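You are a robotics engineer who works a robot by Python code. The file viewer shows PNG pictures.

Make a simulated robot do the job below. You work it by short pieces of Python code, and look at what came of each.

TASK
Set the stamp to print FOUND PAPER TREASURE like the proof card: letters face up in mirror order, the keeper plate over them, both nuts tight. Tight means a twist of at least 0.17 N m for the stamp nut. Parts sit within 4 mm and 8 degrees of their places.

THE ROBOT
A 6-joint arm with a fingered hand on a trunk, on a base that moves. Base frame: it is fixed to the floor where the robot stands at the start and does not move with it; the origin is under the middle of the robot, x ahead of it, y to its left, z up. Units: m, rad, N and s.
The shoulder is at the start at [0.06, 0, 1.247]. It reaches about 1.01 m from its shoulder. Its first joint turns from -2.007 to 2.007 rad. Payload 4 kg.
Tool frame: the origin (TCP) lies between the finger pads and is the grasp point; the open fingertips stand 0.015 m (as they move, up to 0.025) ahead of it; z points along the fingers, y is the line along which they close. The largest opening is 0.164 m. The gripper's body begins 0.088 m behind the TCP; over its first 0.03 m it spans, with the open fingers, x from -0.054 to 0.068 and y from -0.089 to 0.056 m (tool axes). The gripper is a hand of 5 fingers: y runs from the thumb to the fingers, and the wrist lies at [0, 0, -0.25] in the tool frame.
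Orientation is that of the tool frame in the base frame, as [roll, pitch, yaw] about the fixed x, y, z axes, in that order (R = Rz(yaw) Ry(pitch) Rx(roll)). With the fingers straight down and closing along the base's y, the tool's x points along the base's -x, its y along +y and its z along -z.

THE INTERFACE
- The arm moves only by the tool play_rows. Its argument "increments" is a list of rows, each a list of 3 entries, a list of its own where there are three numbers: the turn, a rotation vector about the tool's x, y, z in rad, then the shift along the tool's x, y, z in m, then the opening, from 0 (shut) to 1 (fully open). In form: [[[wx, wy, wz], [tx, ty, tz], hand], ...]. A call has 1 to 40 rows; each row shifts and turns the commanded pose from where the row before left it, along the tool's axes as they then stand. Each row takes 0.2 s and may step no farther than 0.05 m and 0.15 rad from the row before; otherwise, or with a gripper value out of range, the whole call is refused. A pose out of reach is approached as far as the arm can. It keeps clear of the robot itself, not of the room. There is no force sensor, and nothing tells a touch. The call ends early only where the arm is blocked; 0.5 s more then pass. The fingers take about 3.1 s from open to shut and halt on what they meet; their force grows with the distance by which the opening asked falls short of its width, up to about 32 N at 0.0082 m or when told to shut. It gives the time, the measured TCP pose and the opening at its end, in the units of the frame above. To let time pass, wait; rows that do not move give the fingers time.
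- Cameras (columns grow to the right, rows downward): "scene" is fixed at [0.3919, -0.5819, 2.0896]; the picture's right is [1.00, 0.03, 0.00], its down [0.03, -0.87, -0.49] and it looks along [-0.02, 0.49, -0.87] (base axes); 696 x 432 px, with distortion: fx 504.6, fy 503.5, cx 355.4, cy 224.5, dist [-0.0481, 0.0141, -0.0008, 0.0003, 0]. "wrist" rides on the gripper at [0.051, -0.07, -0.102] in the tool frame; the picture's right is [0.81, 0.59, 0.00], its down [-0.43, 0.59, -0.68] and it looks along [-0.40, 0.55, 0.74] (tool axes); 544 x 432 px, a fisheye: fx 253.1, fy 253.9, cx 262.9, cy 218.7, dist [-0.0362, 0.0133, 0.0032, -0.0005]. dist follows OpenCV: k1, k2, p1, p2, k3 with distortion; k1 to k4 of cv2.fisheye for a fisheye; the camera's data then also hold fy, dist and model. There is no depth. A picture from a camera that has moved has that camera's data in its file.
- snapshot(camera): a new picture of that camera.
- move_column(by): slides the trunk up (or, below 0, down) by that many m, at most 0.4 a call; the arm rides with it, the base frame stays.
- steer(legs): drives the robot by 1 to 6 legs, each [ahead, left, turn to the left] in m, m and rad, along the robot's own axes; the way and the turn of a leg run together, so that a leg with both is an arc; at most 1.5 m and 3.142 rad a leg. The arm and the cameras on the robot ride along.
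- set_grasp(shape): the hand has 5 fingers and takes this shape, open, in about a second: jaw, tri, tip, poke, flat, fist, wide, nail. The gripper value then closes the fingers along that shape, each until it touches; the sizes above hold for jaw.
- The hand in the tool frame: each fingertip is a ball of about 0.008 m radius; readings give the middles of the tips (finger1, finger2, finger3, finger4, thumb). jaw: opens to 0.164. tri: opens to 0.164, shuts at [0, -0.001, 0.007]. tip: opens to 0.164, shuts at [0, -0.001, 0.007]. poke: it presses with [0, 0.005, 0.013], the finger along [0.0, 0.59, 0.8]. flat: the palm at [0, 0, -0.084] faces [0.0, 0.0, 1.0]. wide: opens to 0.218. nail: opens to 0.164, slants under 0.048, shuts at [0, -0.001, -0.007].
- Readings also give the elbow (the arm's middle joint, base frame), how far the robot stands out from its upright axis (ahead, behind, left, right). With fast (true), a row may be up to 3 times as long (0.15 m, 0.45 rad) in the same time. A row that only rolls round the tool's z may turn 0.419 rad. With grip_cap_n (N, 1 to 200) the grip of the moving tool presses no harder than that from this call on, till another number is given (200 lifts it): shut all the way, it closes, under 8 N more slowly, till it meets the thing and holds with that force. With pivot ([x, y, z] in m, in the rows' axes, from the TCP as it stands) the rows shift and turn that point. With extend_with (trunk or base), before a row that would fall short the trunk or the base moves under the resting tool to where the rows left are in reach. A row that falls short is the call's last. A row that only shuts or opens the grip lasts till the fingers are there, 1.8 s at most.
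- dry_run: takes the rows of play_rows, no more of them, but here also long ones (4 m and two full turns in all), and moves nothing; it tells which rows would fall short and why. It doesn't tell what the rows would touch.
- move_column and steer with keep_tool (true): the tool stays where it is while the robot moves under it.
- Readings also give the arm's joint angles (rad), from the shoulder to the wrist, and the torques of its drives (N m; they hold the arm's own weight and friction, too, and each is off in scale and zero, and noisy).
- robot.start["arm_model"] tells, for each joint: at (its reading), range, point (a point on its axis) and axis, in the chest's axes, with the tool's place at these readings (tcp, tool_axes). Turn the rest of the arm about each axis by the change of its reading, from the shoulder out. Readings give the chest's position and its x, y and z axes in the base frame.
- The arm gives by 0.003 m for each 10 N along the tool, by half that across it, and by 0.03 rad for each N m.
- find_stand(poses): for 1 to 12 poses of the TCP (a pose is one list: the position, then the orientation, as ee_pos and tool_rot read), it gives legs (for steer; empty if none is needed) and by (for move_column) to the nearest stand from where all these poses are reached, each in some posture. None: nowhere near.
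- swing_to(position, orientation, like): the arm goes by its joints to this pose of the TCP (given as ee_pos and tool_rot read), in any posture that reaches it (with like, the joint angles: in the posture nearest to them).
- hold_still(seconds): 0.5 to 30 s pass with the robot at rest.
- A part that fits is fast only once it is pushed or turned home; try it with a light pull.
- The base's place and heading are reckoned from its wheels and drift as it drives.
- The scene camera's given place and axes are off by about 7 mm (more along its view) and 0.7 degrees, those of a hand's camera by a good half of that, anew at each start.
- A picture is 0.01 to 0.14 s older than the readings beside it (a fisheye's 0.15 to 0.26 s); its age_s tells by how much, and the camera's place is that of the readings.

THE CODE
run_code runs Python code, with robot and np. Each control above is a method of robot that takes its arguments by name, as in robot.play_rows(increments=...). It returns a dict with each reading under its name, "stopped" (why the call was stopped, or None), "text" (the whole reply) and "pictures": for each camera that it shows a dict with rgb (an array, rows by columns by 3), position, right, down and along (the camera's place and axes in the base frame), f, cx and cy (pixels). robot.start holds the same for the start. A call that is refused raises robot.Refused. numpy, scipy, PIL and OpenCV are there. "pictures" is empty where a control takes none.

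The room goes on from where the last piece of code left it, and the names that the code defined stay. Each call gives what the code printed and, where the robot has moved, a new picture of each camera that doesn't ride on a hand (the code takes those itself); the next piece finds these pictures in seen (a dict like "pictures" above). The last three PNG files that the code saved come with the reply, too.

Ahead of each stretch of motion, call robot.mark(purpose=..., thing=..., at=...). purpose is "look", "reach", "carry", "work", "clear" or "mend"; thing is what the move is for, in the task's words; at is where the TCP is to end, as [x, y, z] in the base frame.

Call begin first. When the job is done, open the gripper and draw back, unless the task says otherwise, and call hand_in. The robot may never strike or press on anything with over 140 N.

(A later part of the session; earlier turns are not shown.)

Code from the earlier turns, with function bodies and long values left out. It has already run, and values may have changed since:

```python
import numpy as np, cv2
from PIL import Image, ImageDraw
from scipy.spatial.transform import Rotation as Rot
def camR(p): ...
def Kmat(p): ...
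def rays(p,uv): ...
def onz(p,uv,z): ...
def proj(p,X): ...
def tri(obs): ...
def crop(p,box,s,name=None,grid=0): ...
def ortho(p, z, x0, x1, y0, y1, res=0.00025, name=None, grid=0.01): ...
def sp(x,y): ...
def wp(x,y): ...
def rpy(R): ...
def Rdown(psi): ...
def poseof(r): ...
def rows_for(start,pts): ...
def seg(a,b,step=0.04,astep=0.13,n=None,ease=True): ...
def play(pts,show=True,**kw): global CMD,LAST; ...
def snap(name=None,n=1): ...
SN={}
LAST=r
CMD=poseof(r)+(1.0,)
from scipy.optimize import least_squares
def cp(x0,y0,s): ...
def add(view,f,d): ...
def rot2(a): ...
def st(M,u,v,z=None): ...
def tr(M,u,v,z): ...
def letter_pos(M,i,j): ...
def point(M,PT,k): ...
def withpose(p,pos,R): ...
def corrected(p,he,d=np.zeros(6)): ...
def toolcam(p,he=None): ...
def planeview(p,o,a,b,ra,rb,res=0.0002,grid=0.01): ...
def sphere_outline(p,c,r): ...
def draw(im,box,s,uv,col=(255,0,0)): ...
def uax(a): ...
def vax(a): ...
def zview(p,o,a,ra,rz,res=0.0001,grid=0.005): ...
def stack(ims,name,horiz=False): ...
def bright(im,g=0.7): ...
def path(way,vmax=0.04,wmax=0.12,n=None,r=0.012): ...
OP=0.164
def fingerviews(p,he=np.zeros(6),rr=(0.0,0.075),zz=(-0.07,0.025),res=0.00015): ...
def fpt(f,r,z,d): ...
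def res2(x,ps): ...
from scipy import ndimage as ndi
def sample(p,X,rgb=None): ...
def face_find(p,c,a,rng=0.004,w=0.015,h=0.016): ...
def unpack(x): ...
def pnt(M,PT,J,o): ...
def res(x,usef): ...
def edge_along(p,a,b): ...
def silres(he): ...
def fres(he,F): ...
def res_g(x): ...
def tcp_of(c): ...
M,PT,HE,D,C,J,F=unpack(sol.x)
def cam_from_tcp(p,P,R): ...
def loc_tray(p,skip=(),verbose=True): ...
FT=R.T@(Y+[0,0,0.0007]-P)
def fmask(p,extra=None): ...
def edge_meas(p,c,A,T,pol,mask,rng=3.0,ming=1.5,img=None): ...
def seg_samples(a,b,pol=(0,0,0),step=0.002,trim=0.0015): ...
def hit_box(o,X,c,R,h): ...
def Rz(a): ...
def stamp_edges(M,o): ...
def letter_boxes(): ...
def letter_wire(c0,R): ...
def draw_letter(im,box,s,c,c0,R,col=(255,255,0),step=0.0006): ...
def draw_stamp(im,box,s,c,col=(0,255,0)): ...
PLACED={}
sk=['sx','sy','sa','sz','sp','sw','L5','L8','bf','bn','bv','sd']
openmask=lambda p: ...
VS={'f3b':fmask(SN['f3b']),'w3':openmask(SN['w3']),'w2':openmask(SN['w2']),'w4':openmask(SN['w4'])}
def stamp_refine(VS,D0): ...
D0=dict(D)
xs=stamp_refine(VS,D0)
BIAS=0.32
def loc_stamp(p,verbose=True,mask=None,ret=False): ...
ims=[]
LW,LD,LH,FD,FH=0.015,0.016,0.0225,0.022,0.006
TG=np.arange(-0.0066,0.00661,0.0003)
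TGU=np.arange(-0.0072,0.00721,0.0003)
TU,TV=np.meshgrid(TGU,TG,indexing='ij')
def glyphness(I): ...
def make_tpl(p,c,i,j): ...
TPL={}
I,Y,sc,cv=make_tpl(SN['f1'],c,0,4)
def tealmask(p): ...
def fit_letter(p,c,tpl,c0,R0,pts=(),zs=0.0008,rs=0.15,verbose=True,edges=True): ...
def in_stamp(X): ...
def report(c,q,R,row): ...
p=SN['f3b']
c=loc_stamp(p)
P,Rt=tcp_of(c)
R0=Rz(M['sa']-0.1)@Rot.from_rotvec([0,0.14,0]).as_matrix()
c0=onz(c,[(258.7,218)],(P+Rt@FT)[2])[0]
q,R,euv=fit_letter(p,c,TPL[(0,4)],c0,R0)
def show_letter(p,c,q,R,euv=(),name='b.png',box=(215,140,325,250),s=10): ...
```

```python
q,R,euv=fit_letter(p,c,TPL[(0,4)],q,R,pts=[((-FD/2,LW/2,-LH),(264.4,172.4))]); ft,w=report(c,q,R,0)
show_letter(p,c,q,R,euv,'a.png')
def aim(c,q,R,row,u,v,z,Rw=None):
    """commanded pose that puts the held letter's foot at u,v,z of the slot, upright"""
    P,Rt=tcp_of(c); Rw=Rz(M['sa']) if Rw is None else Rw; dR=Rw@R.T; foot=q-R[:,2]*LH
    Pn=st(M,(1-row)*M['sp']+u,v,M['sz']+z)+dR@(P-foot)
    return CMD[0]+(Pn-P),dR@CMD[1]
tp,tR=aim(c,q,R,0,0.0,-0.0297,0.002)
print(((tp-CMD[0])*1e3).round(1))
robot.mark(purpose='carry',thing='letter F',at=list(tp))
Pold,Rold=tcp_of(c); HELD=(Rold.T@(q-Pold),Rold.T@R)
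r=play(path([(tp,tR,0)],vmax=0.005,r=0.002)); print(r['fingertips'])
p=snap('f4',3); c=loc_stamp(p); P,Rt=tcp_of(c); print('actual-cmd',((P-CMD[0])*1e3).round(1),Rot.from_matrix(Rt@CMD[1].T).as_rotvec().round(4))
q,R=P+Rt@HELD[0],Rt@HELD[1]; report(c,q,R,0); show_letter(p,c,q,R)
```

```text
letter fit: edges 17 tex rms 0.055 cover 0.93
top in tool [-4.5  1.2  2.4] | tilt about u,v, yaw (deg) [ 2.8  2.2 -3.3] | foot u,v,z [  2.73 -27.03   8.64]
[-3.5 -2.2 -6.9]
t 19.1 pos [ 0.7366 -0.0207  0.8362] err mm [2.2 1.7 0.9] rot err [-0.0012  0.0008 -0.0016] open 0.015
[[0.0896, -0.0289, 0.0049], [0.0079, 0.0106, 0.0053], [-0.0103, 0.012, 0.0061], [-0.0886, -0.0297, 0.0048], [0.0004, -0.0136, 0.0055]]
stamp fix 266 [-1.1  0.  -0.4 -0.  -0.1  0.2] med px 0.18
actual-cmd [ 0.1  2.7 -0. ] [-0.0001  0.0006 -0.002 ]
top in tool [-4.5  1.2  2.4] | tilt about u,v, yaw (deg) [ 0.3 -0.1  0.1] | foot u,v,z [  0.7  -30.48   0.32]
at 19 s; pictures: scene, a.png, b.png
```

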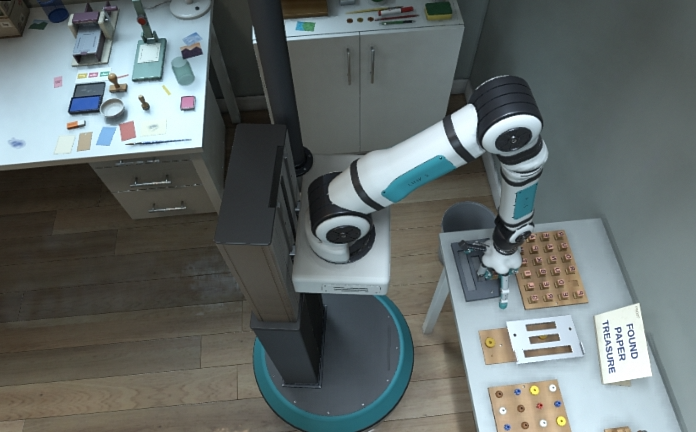

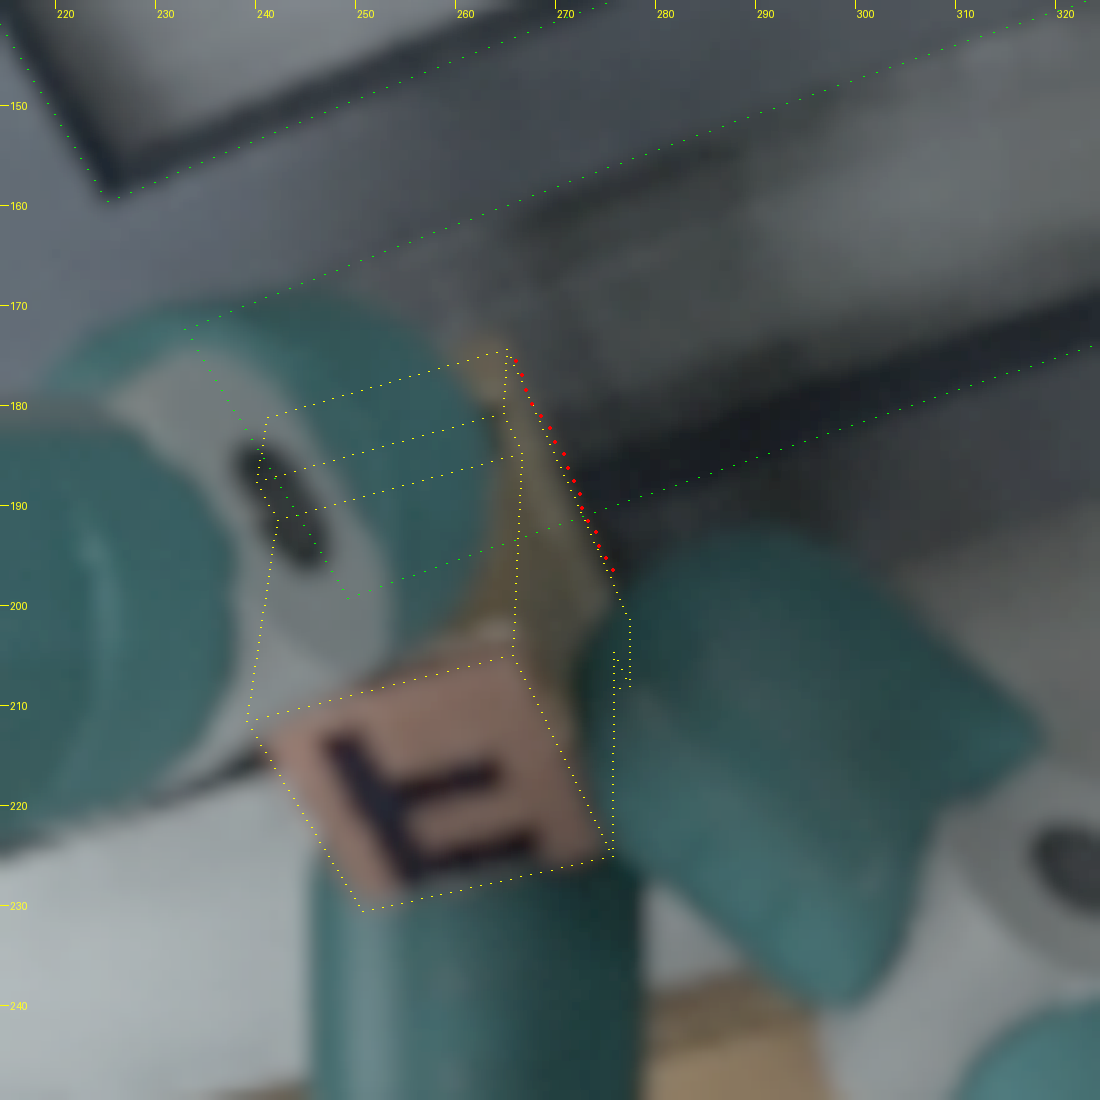

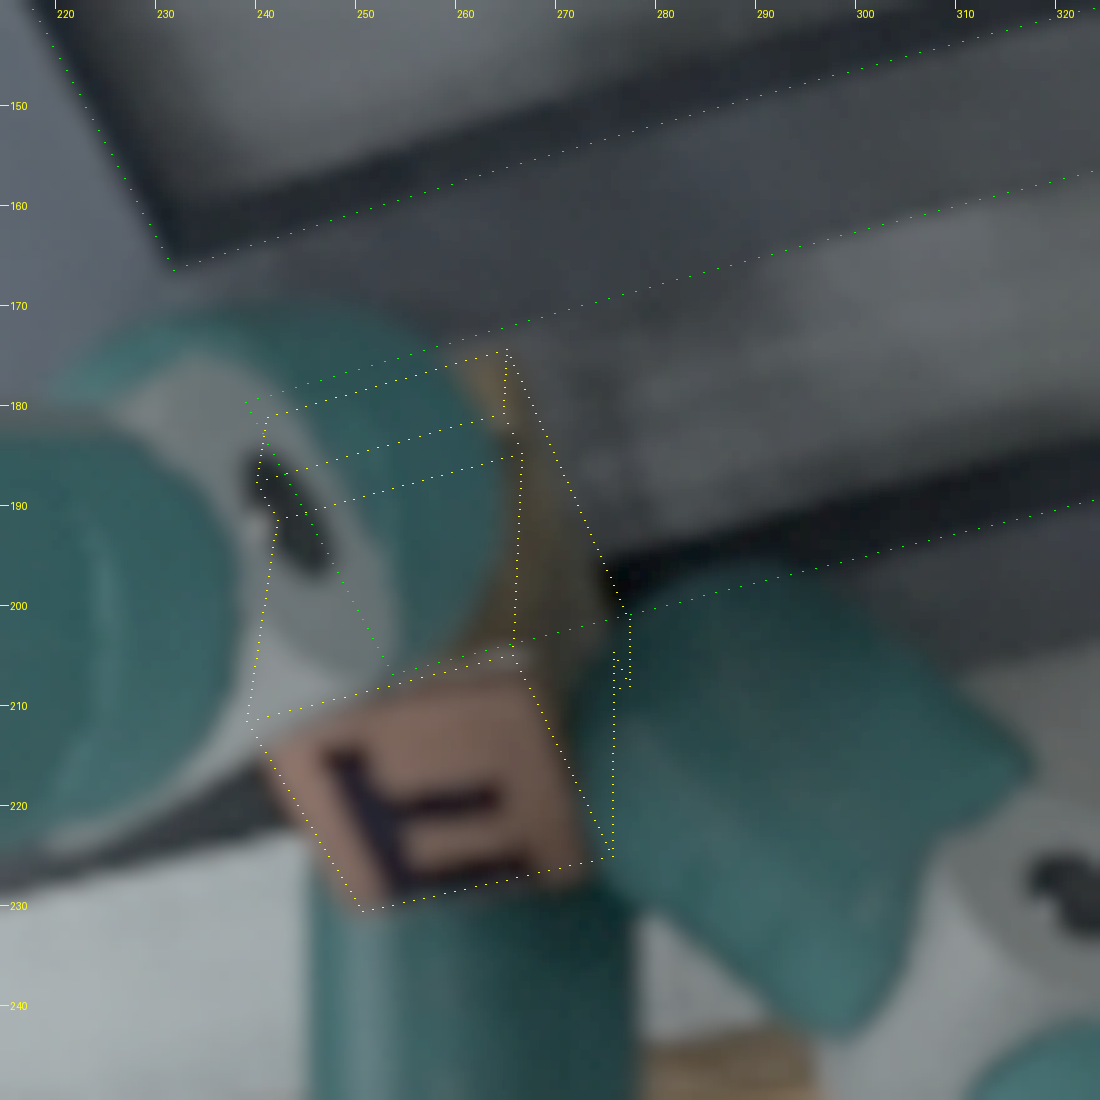

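```python
q,R,euv=fit_letter(p,c,TPL[(0,4)],q,R,pts=[((-FD/2,LW/2,-LH),(263.8,173.6))],zs=0.0015); ft,w=report(c,q,R,0)
show_letter(p,c,q,R,euv,'a.png')
stack([bright(crop(SN[k],(232,160,292,240),7,None,10),0.55) for k in ('f2','f3b','f4')],'b.png',True)
print(r['text'])
for k in ('f1','f2'):
    cc=loc_tray(SN[k],verbose=False); P_,R_=tcp_of(cc)
    q_,Rl_,e_=fit_letter(SN[k],cc,TPL[(0,4)],Y,Rz(M['ta']),edges=False,zs=0.0003,rs=0.05); print(k,(R_.T@(q_-P_)*1e3).round(1),np.degrees(Rot.from_matrix(Rz(M['ta']).T@Rl_).as_rotvec()).round(1))
```

```text
letter fit: edges 15 tex rms 0.055 cover 0.91
top in tool [-5.1  1.9  2. ] | tilt about u,v, yaw (deg) [ 0.7 -0.8 -4. ] | foot u,v,z [  1.88 -30.78   0.79]
t: 19.1
ee_pos: [0.7366, -0.0207, 0.8362]
tool_rot: [3.117, 0.058, 2.021]
opening: 0.015
shape: tip
fingertips: [[0.0896, -0.0289, 0.0049], [0.0079, 0.0106, 0.0053], [-0.0103, 0.012, 0.0061], [-0.0886, -0.0297, 0.0048], [0.0004, -0.0136, 0.0055]]
joint angles: [-0.173, 0.768, 0.0, 2.161, -0.274, 0.176, -0.012]
joint torques: [1.58, -17.08, 0.31, -3.7, -0.03, 0.04, -0.1]
elbow: [0.602, -0.0306, 1.4727]
joints allow a turn about the tool's z of: [2.967, -2.967]
trunk travel left (down, up): [-0.775, 0.215]
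robot x, y, heading: [0.2684, -0.0776, -0.0]
stands out: [0.522, 0.343, 0.308, 0.308]
chest position: [0.2736, -0.0779, 1.2457]
chest axes: [[1.0, -0.0021, -0.0015], [0.0021, 1.0, -0.0012], [0.0015, 0.0012, 1.0]]
letter fit: edges 0 tex rms 0.039 cover 1.0
f1 [-0.5 -2.4  2.3] [ 1.1 -1.2  0.7]
letter fit: edges 0 tex rms 0.055 cover 0.98
f2 [-2.1 -2.   2.8] [ 1.  -0.9  4.2]
at 19 s; pictures: a.png, b.png
```

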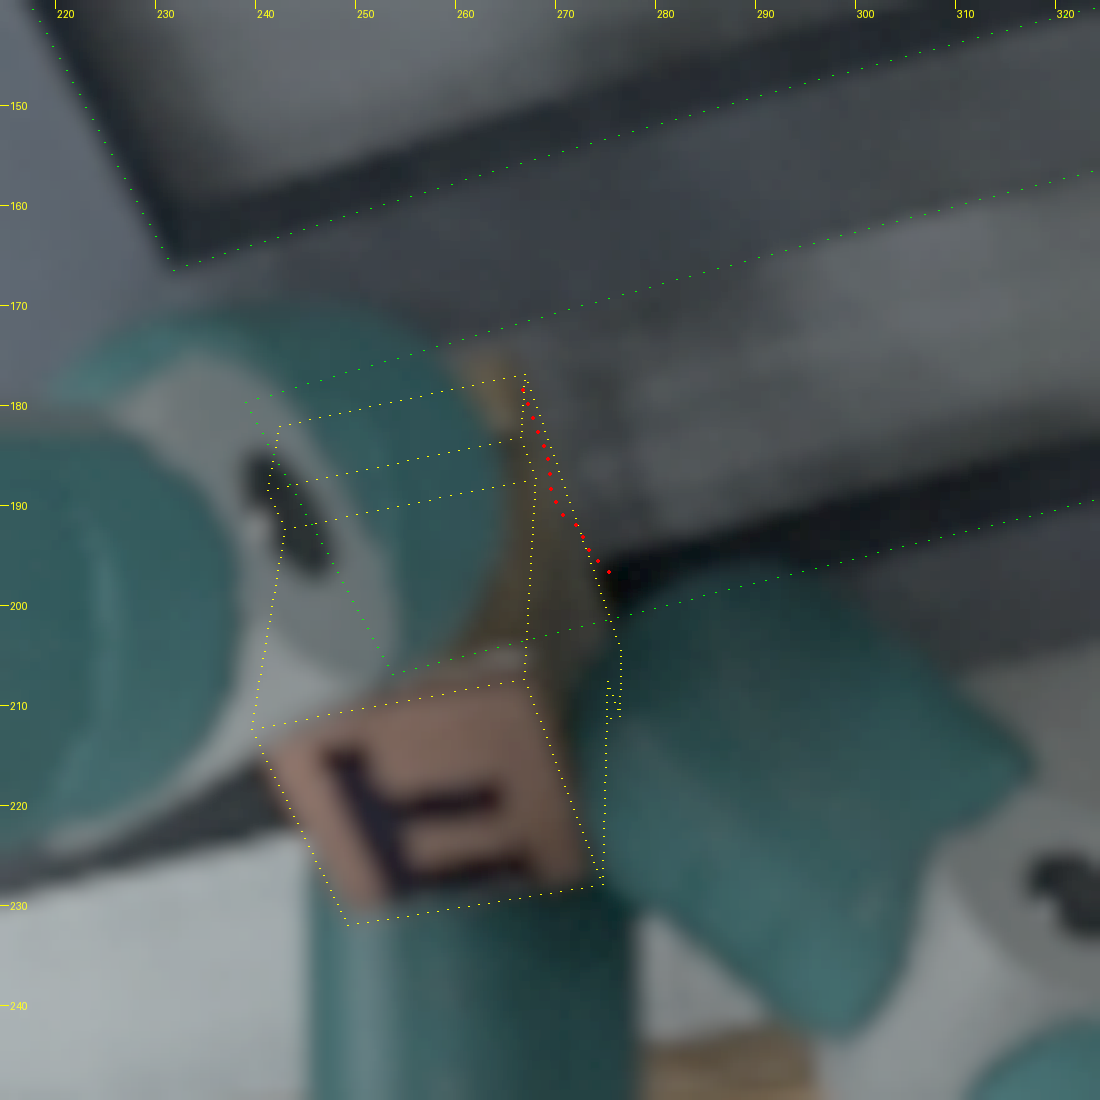

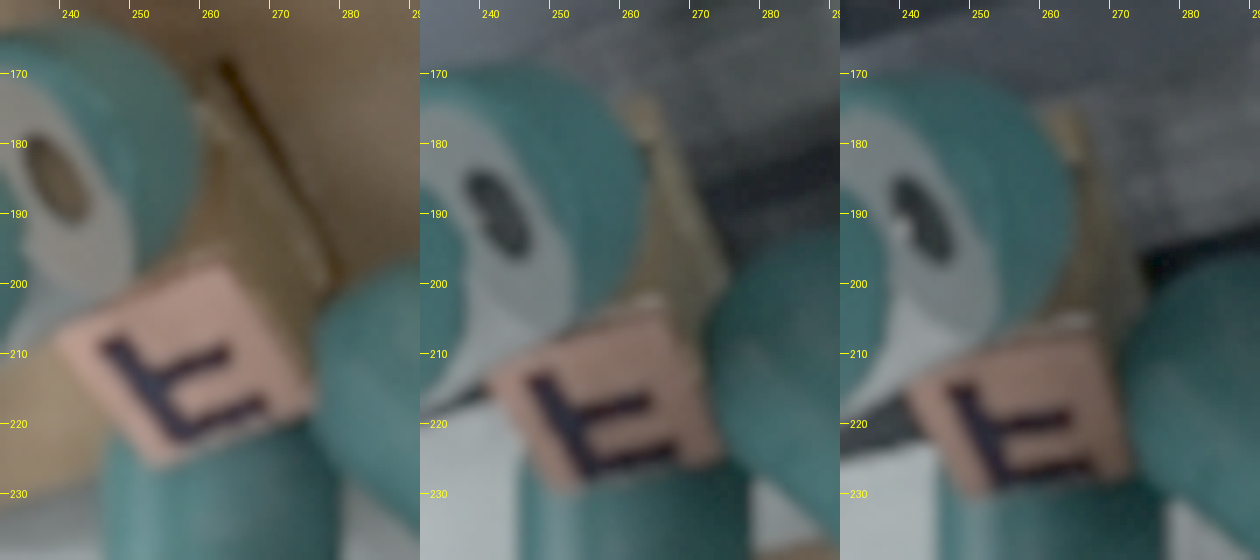

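```python
def fit_letter(p,c,tpl,c0,R0,pts=(),zs=0.0008,rs=0.15,verbose=True,edges=True,tw=0.06):
    a=p['rgb'].astype(np.float32); red=a[...,0]; yel=((a[...,0]-a[...,2])/(a[...,0]+a[...,2]+40)*150).astype(np.float32); teal=tealmask(p); tm=ndi.binary_dilation(teal,iterations=2)
    G=np.c_[TU.ravel(),TV.ravel(),np.zeros(TU.size)]; Tg=glyphness(tpl).ravel(); B=np.c_[np.ones(len(G)),G[:,0]/0.007,G[:,1]/0.007,(G[:,0]/0.007)**2,(G[:,1]/0.007)**2,G[:,0]*G[:,1]/4.9e-5]
    pose=lambda x:(c0+x[:3],Rot.from_rotvec(x[3:]).as_matrix()@R0)
    x=np.zeros(6)
    for it,(sig,rng) in enumerate(((1.5,4),(0.7,3),(0.01,2),(0.01,1.5))):
        q,R=pose(x); uv=proj(c,q+G@R.T); ok=~tm[uv[:,1].round().astype(int),uv[:,0].round().astype(int)]
        img=ndi.gaussian_filter(red,sig); Tb=ndi.gaussian_filter(Tg.reshape(TU.shape),sig*1.8,mode='nearest').ravel()
        EP=np.zeros((0,3)); euv=np.zeros((0,2)); en=np.zeros((0,2)); ew=np.zeros(0)
        if edges and it>0:
            E=[seg_samples((-FD/2,LW/2,-LH),(FD/2,LW/2,-LH),(0,-1,0),0.001,0.001),seg_samples((-FD/2,LW/2,-LH),(-FD/2,-LW/2,-LH),(1,0,0),0.0006,0.0008)]
            A,Tn,PL=[np.concatenate(z) for z in zip(*E)]
            i,euv,en,g=edge_meas(p,c,q+A@R.T,Tn@R.T,PL@R.T,ndi.binary_dilation(teal,iterations=1),rng,1.5,img=np.repeat(yel[...,None],3,-1)); EP=A[i]; ew=np.minimum(g/5,1)
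        def f(x):
            q,R=pose(x); uv=proj(c,q+G[ok]@R.T); I=ndi.map_coordinates(img,[uv[:,1],uv[:,0]],order=1); I=I/I.mean()
            Mx=np.c_[B[ok]*Tb[ok,None],np.ones(ok.sum())]; e=I-Mx@np.linalg.lstsq(Mx,I,rcond=None)[0]
            r=[e/0.05*tw,[x[2]/zs],x[:2]/0.01,x[3:]/rs]
            if len(EP): z=((proj(c,q+EP@R.T)-euv)*en).sum(1)*ew/0.9; r.append(z/(1+z*z)**0.25)
            for X,u in pts: r.append((proj(c,q+R@np.array(X))[0]-u)/0.3)
            return np.concatenate(r)
        s=least_squares(f,x,x_scale=[1e-3]*3+[0.05]*3,jac=lambda x:np.array([(f(x+h)-f(x-h))/(2*h.sum()) for h in np.diag([3e-5]*3+[2e-3]*3)]).T); x=s.x
    q,R=pose(x)
    if verbose: print('letter fit: edges',len(EP),'tex rms',(s.fun[:ok.sum()].std()*0.05/tw).round(3),'cover',ok.mean().round(2))
    return q,R,euv
ims=[]
for k,pt in (('f3b',(264.4,172.4)),('f4',(264.6,173.6))):
    p=SN[k]; c=loc_stamp(p,False); P,Rt=tcp_of(c)
    q,R,euv=fit_letter(p,c,TPL[(0,4)],P+Rt@np.array([-0.0048,0.0015,0.0033]),Rt@HELD[1],pts=[((-FD/2,LW/2,-LH),pt)],zs=0.001); ft,w=report(c,q,R,0)
    ims.append(show_letter(p,c,q,R,euv,None,(232,160,292,240),11))
stack(ims,'a.png',True)
```

```text
letter fit: edges 23 tex rms 0.073 cover 0.95
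top in tool [-3.6  0.1  1. ] | tilt about u,v, yaw (deg) [ 2.5  5.7 -4.1] | foot u,v,z [  0.13 -26.48  10.15]
letter fit: edges 20 tex rms 0.095 cover 0.93
top in tool [-3.5  0.  -0.5] | tilt about u,v, yaw (deg) [-1.5  4.  -4.3] | foot u,v,z [ -2.4  -30.41   3.19]
at 19 s; pictures: a.png
```

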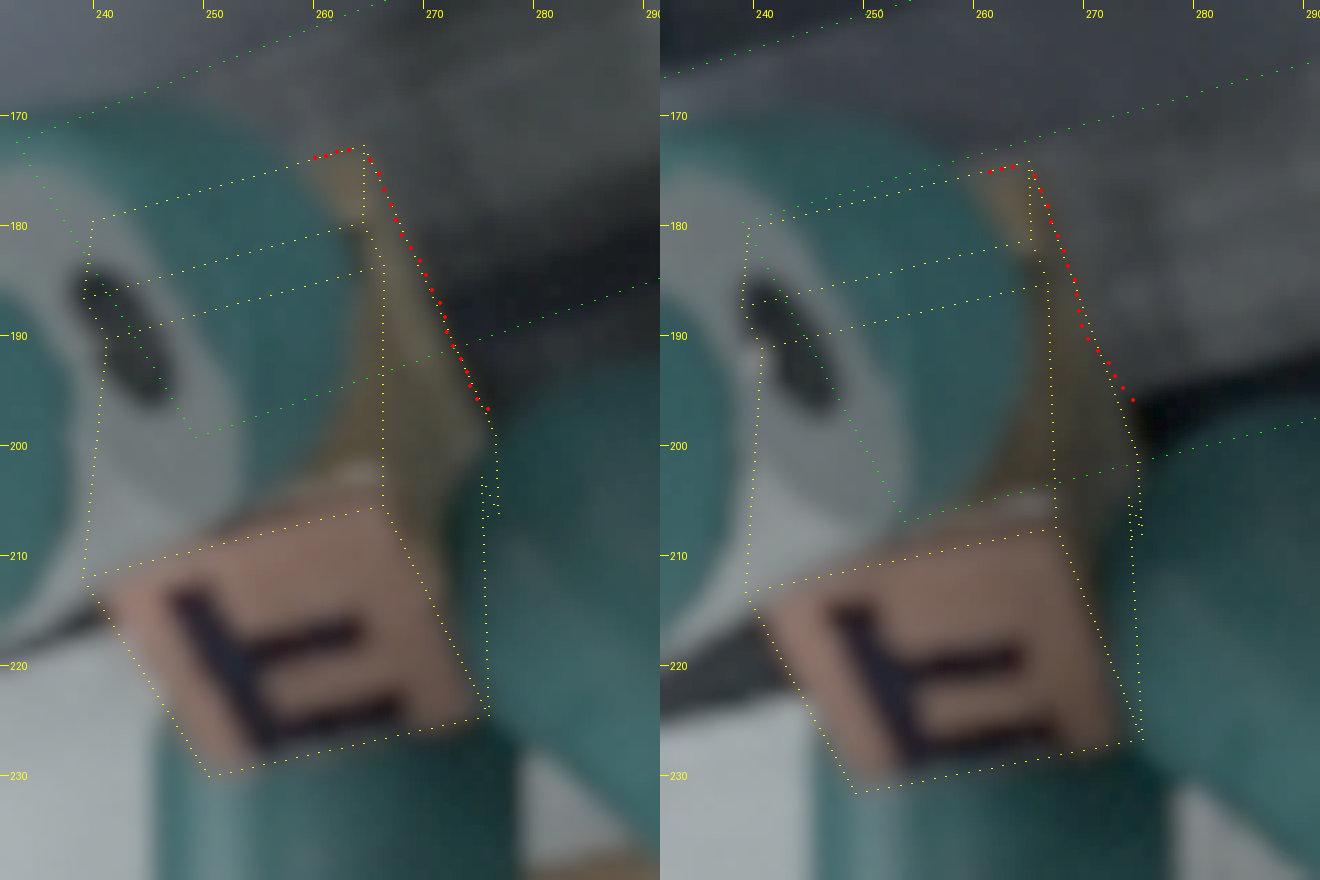

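```python
Rw=Rz(M['sa']+np.radians(1.5))@Rot.from_rotvec([0,np.radians(3),0]).as_matrix()
t1=aim(c,q,R,0,0.0,-0.0300,0.0005,Rw); t2=aim(c,q,R,0,0.0003,-0.0300,-0.002,Rw); t3=aim(c,q,R,0,0.0003,-0.0305,-0.0038,Rw)
robot.mark(purpose='carry',thing='letter F',at=list(t3[0]))
Pold,Rold=tcp_of(c); HELD=(Rold.T@(q-Pold),Rold.T@R)
r=play([(CMD[0]*0.4+0.6*t1[0],t1[1],0),t1+(0,),t2+(0,),t3+(0,)]); print(r['fingertips'])
p=snap('f5',3); c=loc_stamp(p); P,Rt=tcp_of(c); print('actual-cmd',((P-CMD[0])*1e3).round(1),Rot.from_matrix(Rt@CMD[1].T).as_rotvec().round(4))
q,R=P+Rt@HELD[0],Rt@HELD[1]; report(c,q,R,0)
q,R,euv=fit_letter(p,c,TPL[(0,4)],q,R,zs=0.0015,edges=False,rs=0.03); report(c,q,R,0); show_letter(p,c,q,R,euv)
```

```text
t 20.4 pos [ 0.7367 -0.0217  0.8293] err mm [0.2 1.  0.9] rot err [-0.0017  0.0031  0.0016] open 0.015
[[0.0896, -0.0289, 0.0049], [0.0072, 0.0105, 0.0064], [-0.008, 0.0121, 0.0056], [-0.0886, -0.0297, 0.0048], [0.0004, -0.0136, 0.0055]]
stamp fix 268 [-1.4 -0.4 -0.2  0.  -0.1 -0.2] med px 0.18
actual-cmd [-1.2  1.9 -0.1] [-0.002   0.0023  0.0012]
top in tool [-3.5  0.  -0.5] | tilt about u,v, yaw (deg) [-0.1  3.1  1.7] | foot u,v,z [ -1.17 -31.1   -3.83]
letter fit: edges 0 tex rms 0.065 cover 0.9
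top in tool [-4.3  0.5  0.7] | tilt about u,v, yaw (deg) [ 1.2  1.6 -0.1] | foot u,v,z [  0.3  -31.13  -5.03]
at 20 s; pictures: scene, b.png
```

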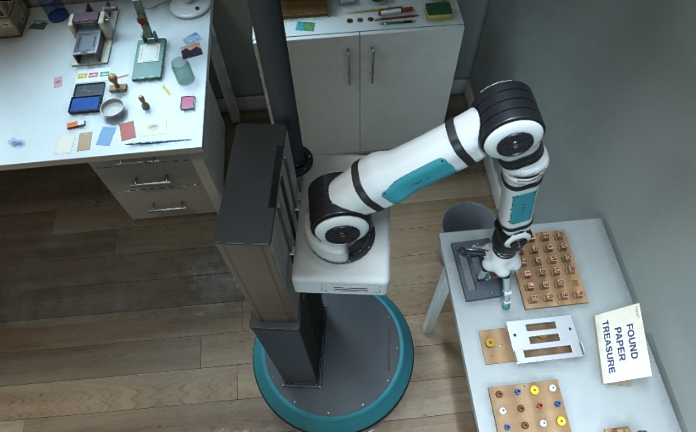

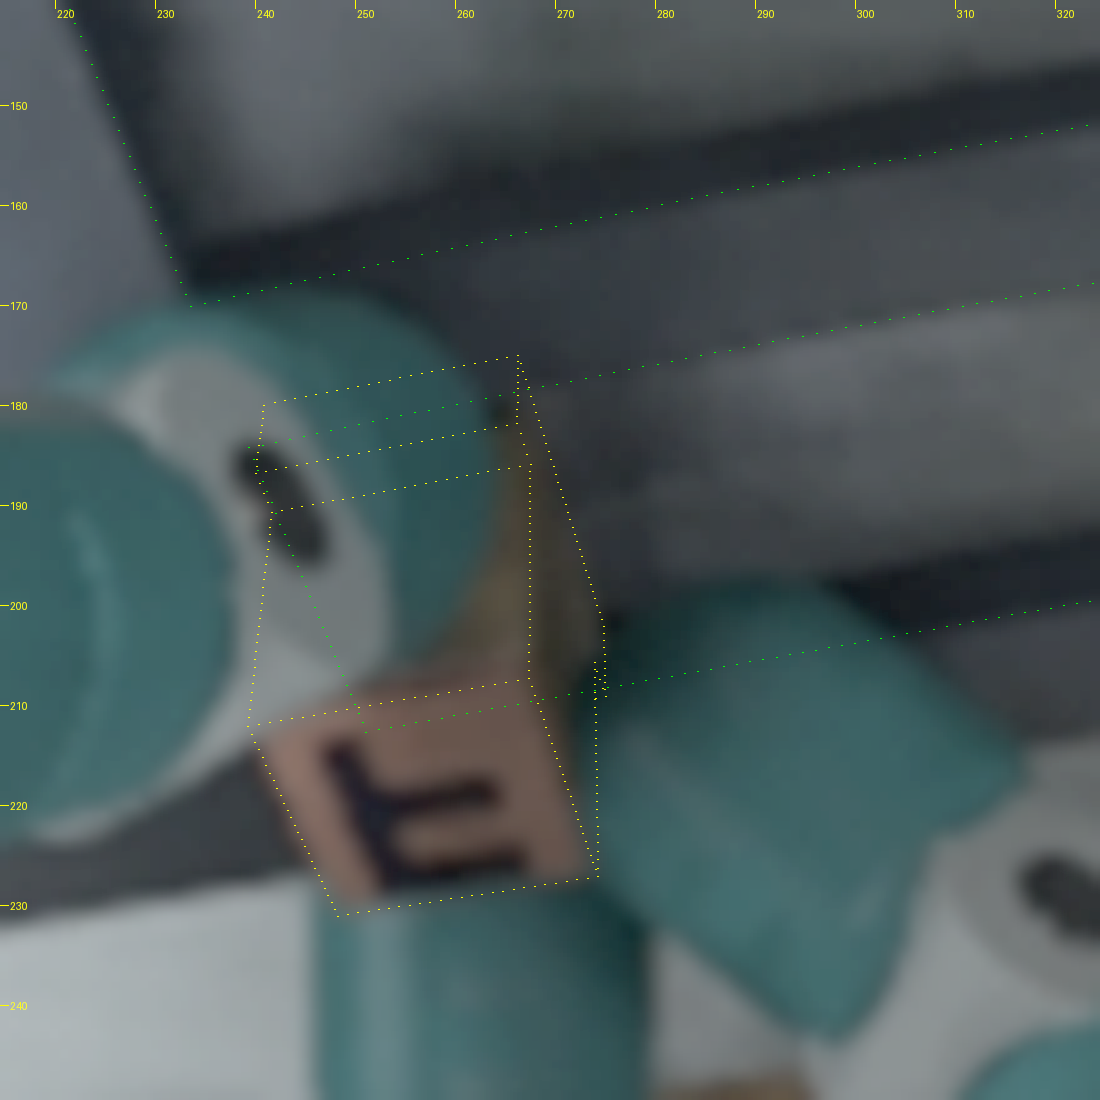

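```python
OFF=np.array([-0.0005,0.0027,0.0007]); PHI=np.radians(19); GO=0.0245/OP
XC=np.array([0.0005,-0.004])   # letter centre from the hand's axis, in the letter's (u,v)
ZT=0.0045                      # letter top below the TCP
def grasp_tcp(q,a): return q-XC[0]*uax(a)-XC[1]*vax(a)+np.array([0,0,ZT])
def lpos(i,j): return letter_pos(M,i,j)+np.r_[rot2(M['ta'])@J[i,j],0]
robot.mark(purpose='clear',thing='letter F',at=list(CMD[0]))
r=play([(CMD[0],CMD[1],GO)],grip_cap_n=200); print(r['fingertips'])
p=snap('f6',3); c=loc_stamp(p); P,Rt=tcp_of(c)
q,R,euv=fit_letter(p,c,TPL[(0,4)],q,Rz(M['sa']),zs=0.0015,edges=False,rs=0.02); report(c,q,R,0); show_letter(p,c,q,R,euv)
crop(p,(0,0,544,432),2,'a.png',50)
```

```text
t 21.7 pos [ 0.7368 -0.0228  0.8293] err mm [ 0.3 -0.1  0.9] rot err [-0.0026  0.0026  0.0006] open 0.0247
[[0.0896, -0.0289, 0.0049], [0.0107, 0.0143, 0.0058], [-0.0113, 0.0148, 0.0069], [-0.0886, -0.0297, 0.0048], [0.0002, -0.0194, 0.006]]
stamp fix 270 [ 1.1 -0.1  0.1  0.1 -0.3 -0.1] med px 0.19
letter fit: edges 0 tex rms 0.059 cover 0.93
top in tool [-3.3 -0.6  1.1] | tilt about u,v, yaw (deg) [ 0.1 -0.2  0.4] | foot u,v,z [  0.86 -31.41  -5.45]
at 22 s; pictures: scene, b.png, a.png
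```

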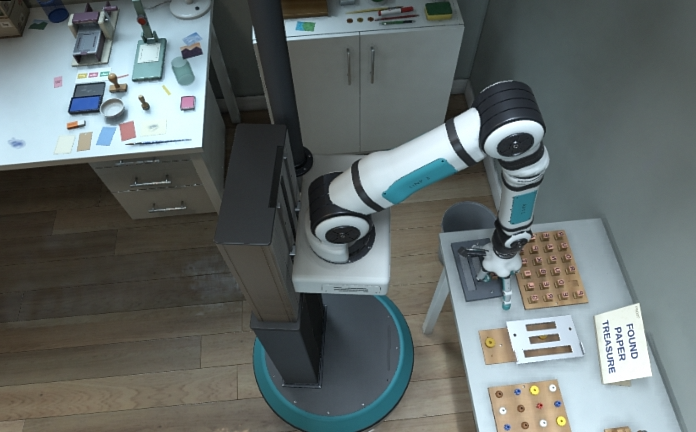

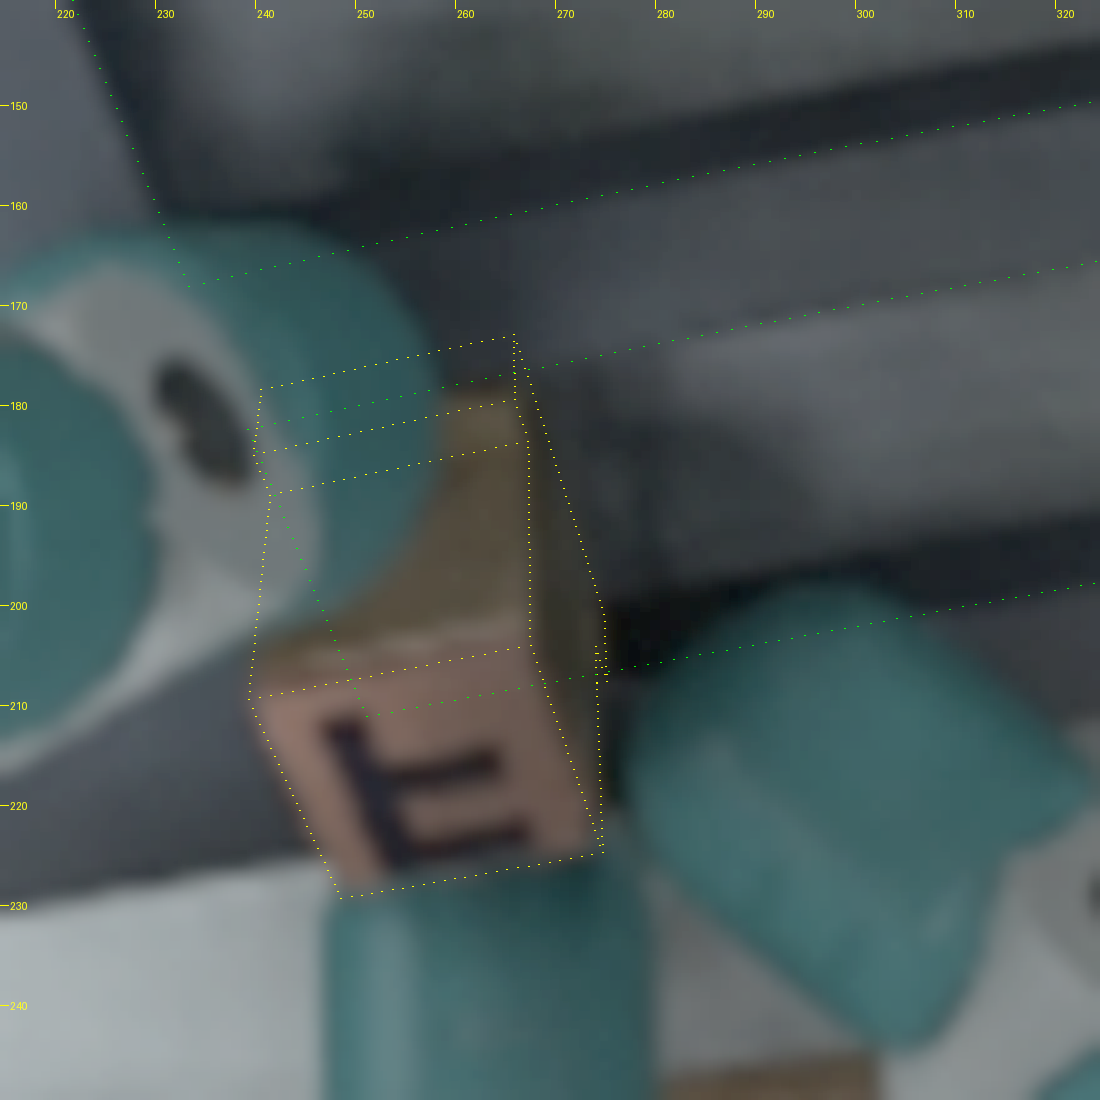

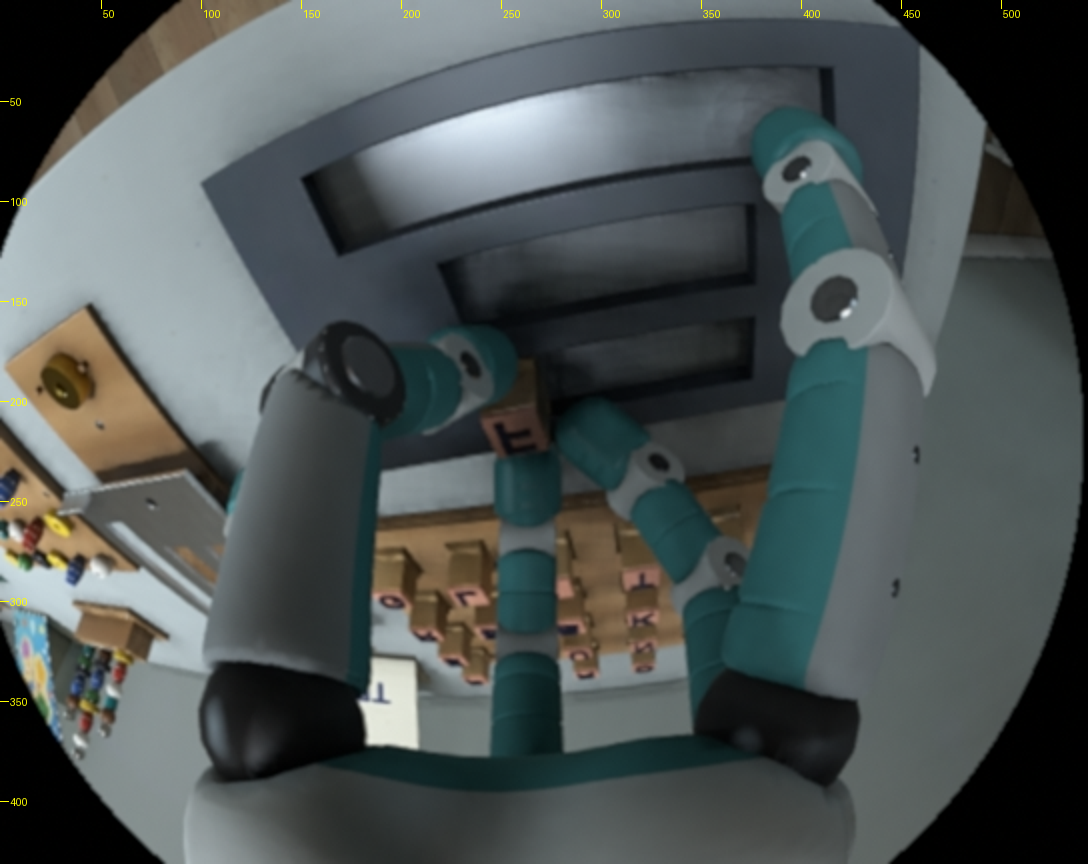

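```python
PLACED[(0,0)]=-0.0313
g=grasp_tcp(lpos(3,2),M['ta'])-OFF; Rg=Rdown(M['ta']+PHI)
tgt=np.r_[g[:2],0.868]
robot.mark(purpose='reach',thing='letter T',at=list(tgt))
r=play(path([(CMD[0]+[0,0,0.036],CMD[1],GO),(tgt,Rg,GO+0.03)],vmax=0.035)); print(r['fingertips'])
p=snap('t0',3); crop(p,(0,0,544,432),2,'a.png',50)
```

```text
t 23.4 pos [0.8259 0.0212 0.8683] err mm [2.5 0.8 0.3] rot err [ 0.0002  0.0019 -0.0046] open 0.0288
[[0.1115, -0.0366, -0.0118], [0.0127, 0.0179, 0.0059], [-0.0127, 0.0188, 0.0073], [-0.1122, -0.0347, -0.0111], [-0.0003, -0.0228, 0.0065]]
at 23 s; pictures: scene, a.png
```

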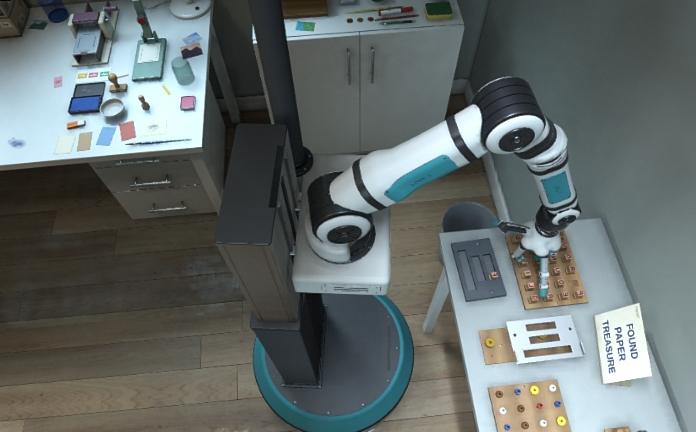

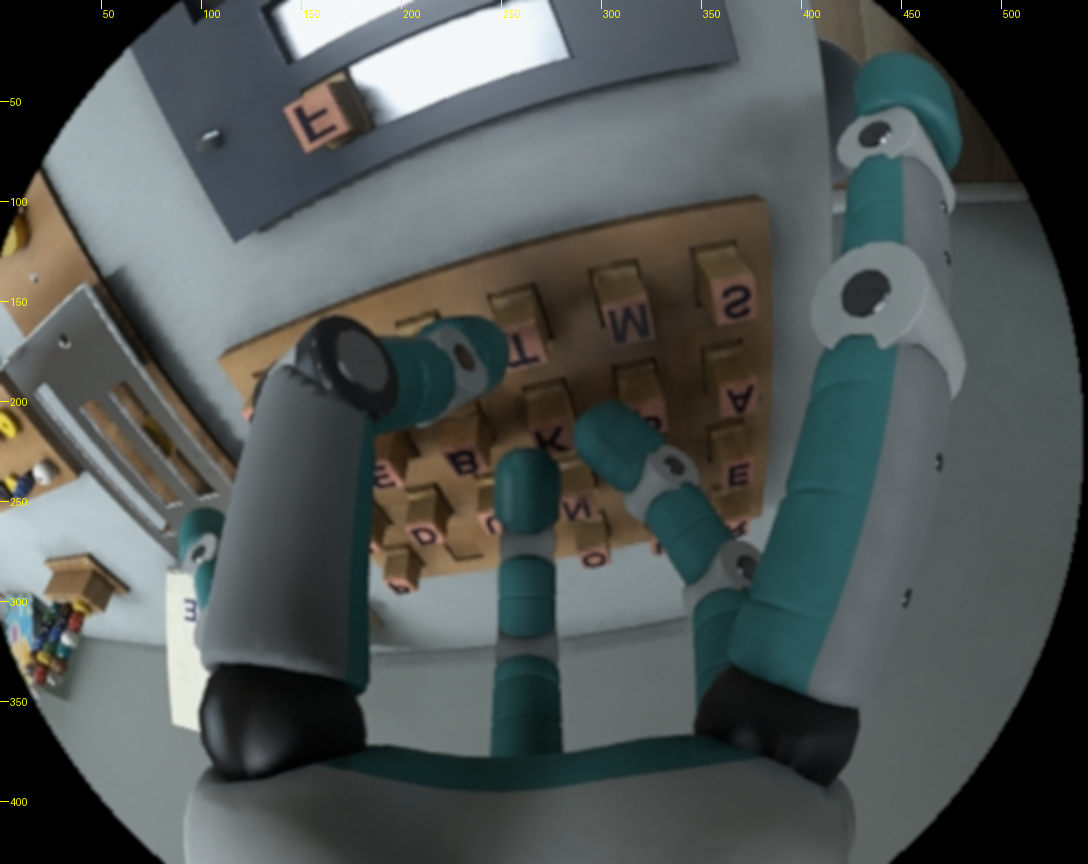

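```python
def descend(i,j,p,name):
    c=loc_tray(p); P,Rt=tcp_of(c)
    q=lpos(i,j); Y,sc,cv=face_find(c,q-[0,0,0.0007],M['ta'])
    if Y is not None:
        print('face off grid',(rot2(-M['ta'])@(Y-q)[:2]*1e3).round(1),round(sc,2),round(cv,2))
        if cv<0.01 and sc>0.45: q=np.r_[Y[:2],q[2]]
    want=grasp_tcp(q,M['ta']); tgt=CMD[0]+want-P; print('actual-cmd',((P-CMD[0])*1e3).round(1),'move',((want-P)*1e3).round(1))
    robot.mark(purpose='reach',thing='letter '+name,at=list(tgt))
    mid=np.r_[tgt[:2],min(CMD[0][2]-0.004,tgt[2]+0.016)]
    play(path([(mid,CMD[1],GO),(tgt,CMD[1],GO)],vmax=0.014,r=0.004))
    p=snap(None,3); c=loc_tray(p,skip=[(i,j)]); P,Rt=tcp_of(c)
    I,Y,sc,cv=make_tpl(p,c,i,j); TPL[(i,j)]=I
    print('letter from axis u,v,z',(np.r_[rot2(-M['ta'])@(Y-P)[:2],Y[2]-P[2]]*1e3).round(1),round(sc,2),round(cv,2),LAST['fingertips'])
    return p,c,Y
p1,c1,Y=descend(3,2,SN['t0'],'T')
bright(crop(p1,(205,150,335,260),8,None,10)).save('b.png')
```

```text
tray fix 8 [-0.1 -1.4  0.6 -0.4 -0.4  1. ] rms 0.41
face off grid [-0.1  0.3] 0.46 0.19
actual-cmd [1.  1.2 0.7] move [ -1.5   1.5 -35.9]
t 24.9 pos [0.8232 0.0229 0.8334] err mm [1.2 1.  1.3] rot err [ 0.0012 -0.0001 -0.0046] open 0.025
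tray fix 3 [-0.4  0.3  0.9  0.  -0.2 -0. ] rms 0.19
letter from axis u,v,z [ 1.3 -5.3 -4.7] 0.74 0.0 [[0.112, -0.0358, -0.0101], [0.011, 0.0146, 0.006], [-0.0103, 0.0158, 0.0054], [-0.1122, -0.0347, -0.0111], [0.0, -0.0212, 0.0069]]
at 25 s; pictures: scene, b.png
```

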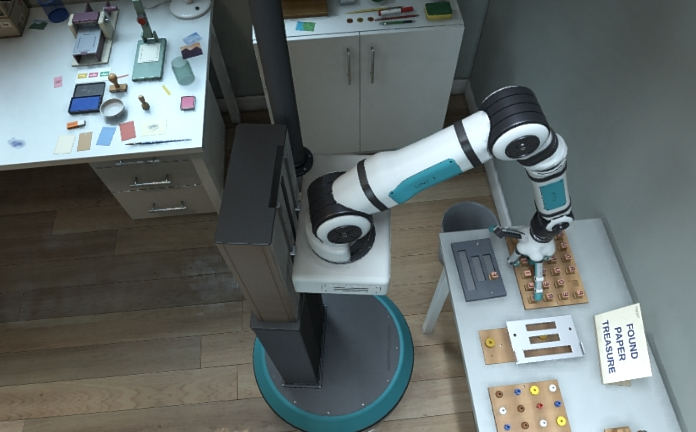

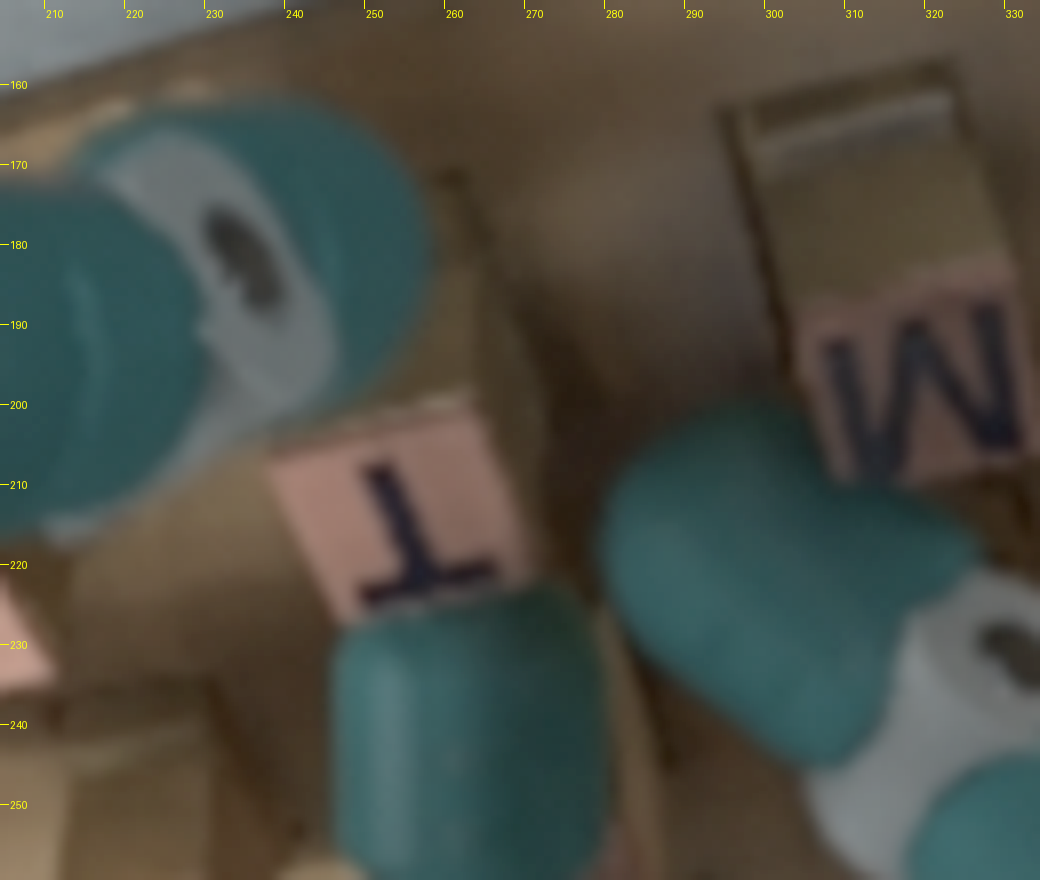

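```python
GC=0.0135/OP
r=play([(CMD[0],CMD[1],GC)]); print(r['fingertips'])
p2=snap('t2',3); c2=loc_tray(p2,skip=[(3,2)]); P,Rt=tcp_of(c2)
q,R,euv=fit_letter(p2,c2,TPL[(3,2)],Y,Rz(M['ta']),edges=False,zs=0.0005,rs=0.05)
print((Rt.T@(q-P)*1e3).round(1),(rot2(-M['ta'])@(q-Y)[:2]*1e3).round(1),np.degrees(Rot.from_matrix(Rz(M['ta']).T@R).as_rotvec()).round(1))
HELD=(Rt.T@(q-P),Rt.T@R)
stack([bright(crop(k,(225,155,305,245),8,None,10)) for k in (p1,p2)],'b.png',True)
```

```text
t 26.1 pos [0.8236 0.0227 0.8335] err mm [1.6 0.8 1.4] rot err [-0.0006 -0.001  -0.0046] open 0.0159
[[0.1049, -0.0331, -0.0025], [0.0072, 0.0079, 0.0043], [-0.0073, 0.0109, 0.007], [-0.1059, -0.0339, -0.0045], [-0.0001, -0.0135, 0.005]]
tray fix 3 [-1.1  0.4 -0.1  0.2  0.1 -0.1] rms 0.22
letter fit: edges 0 tex rms 0.072 cover 0.9
[-6.2  1.6  5. ] [ 2.2 -0.3] [ 0.6 -0.9  0.5]
at 26 s; pictures: scene, b.png
```

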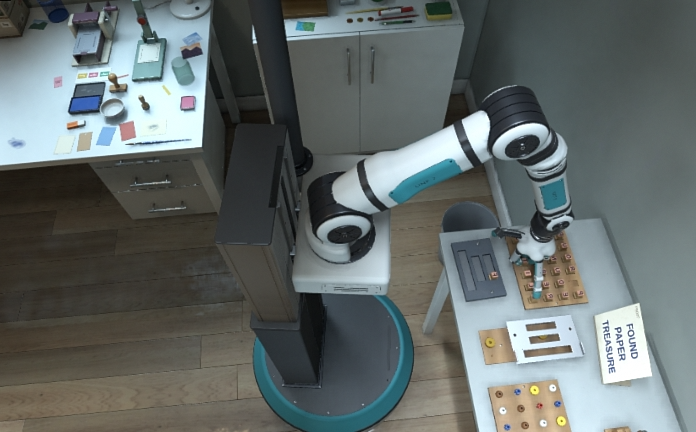

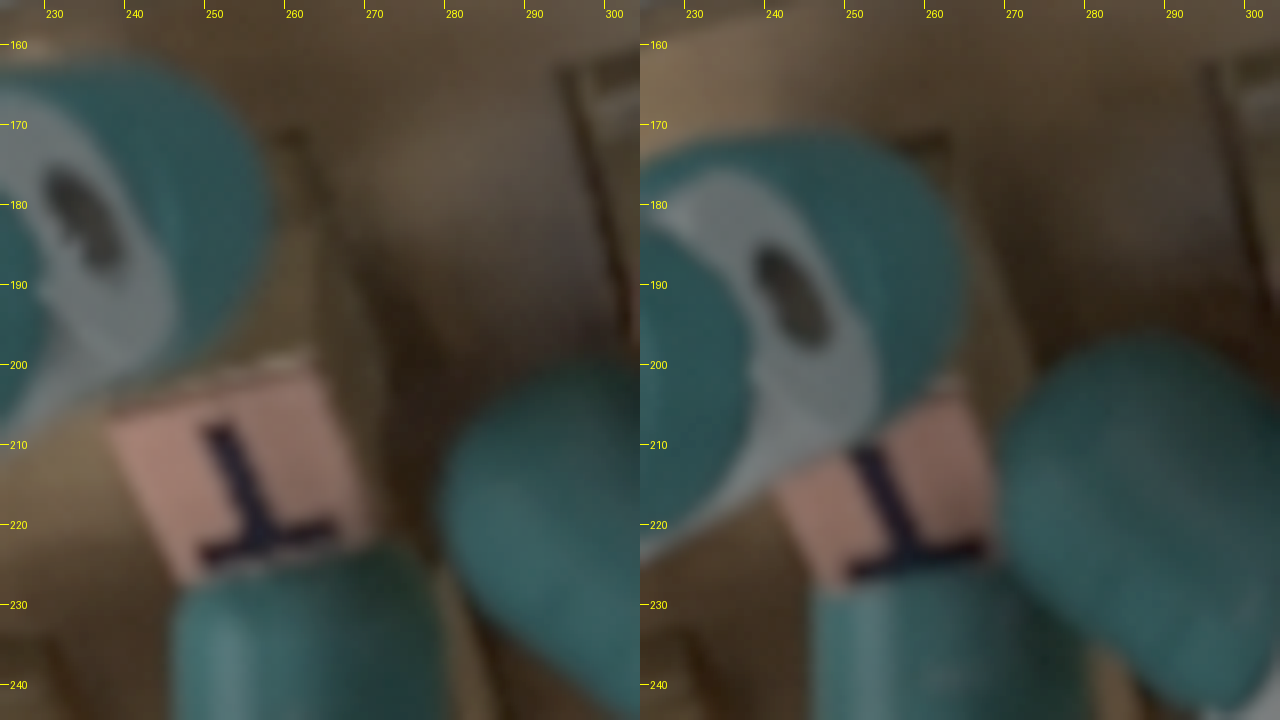

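```python
d=robot.dry_run(increments=[[[0,0,0],[0,0,0.0],CMD[2]]]); T=np.array(d['fingertips at the last pose, as now bent (base frame)'])
print(((T-CMD[0])@CMD[1]).round(4))
p3=snap('t2b',2); crop(p3,(0,0,544,432),2,'a.png',50)
print(np.abs(p3['rgb'].astype(float)-p2['rgb']).max())
S=robot.snapshot(camera='scene')['pictures']['scene']; crop(S,(480,215,610,325),8,'b.png',10)
```

```text
[[ 9.730e-02 -3.010e-02  1.000e-04]
 [ 7.100e-03  1.040e-02  3.100e-03]
 [-9.000e-03  1.340e-02  5.100e-03]
 [-1.026e-01 -3.200e-02 -3.900e-03]
 [-3.000e-04 -1.250e-02  4.100e-03]]
161.0
at 26 s; pictures: scene, a.png, b.png
```

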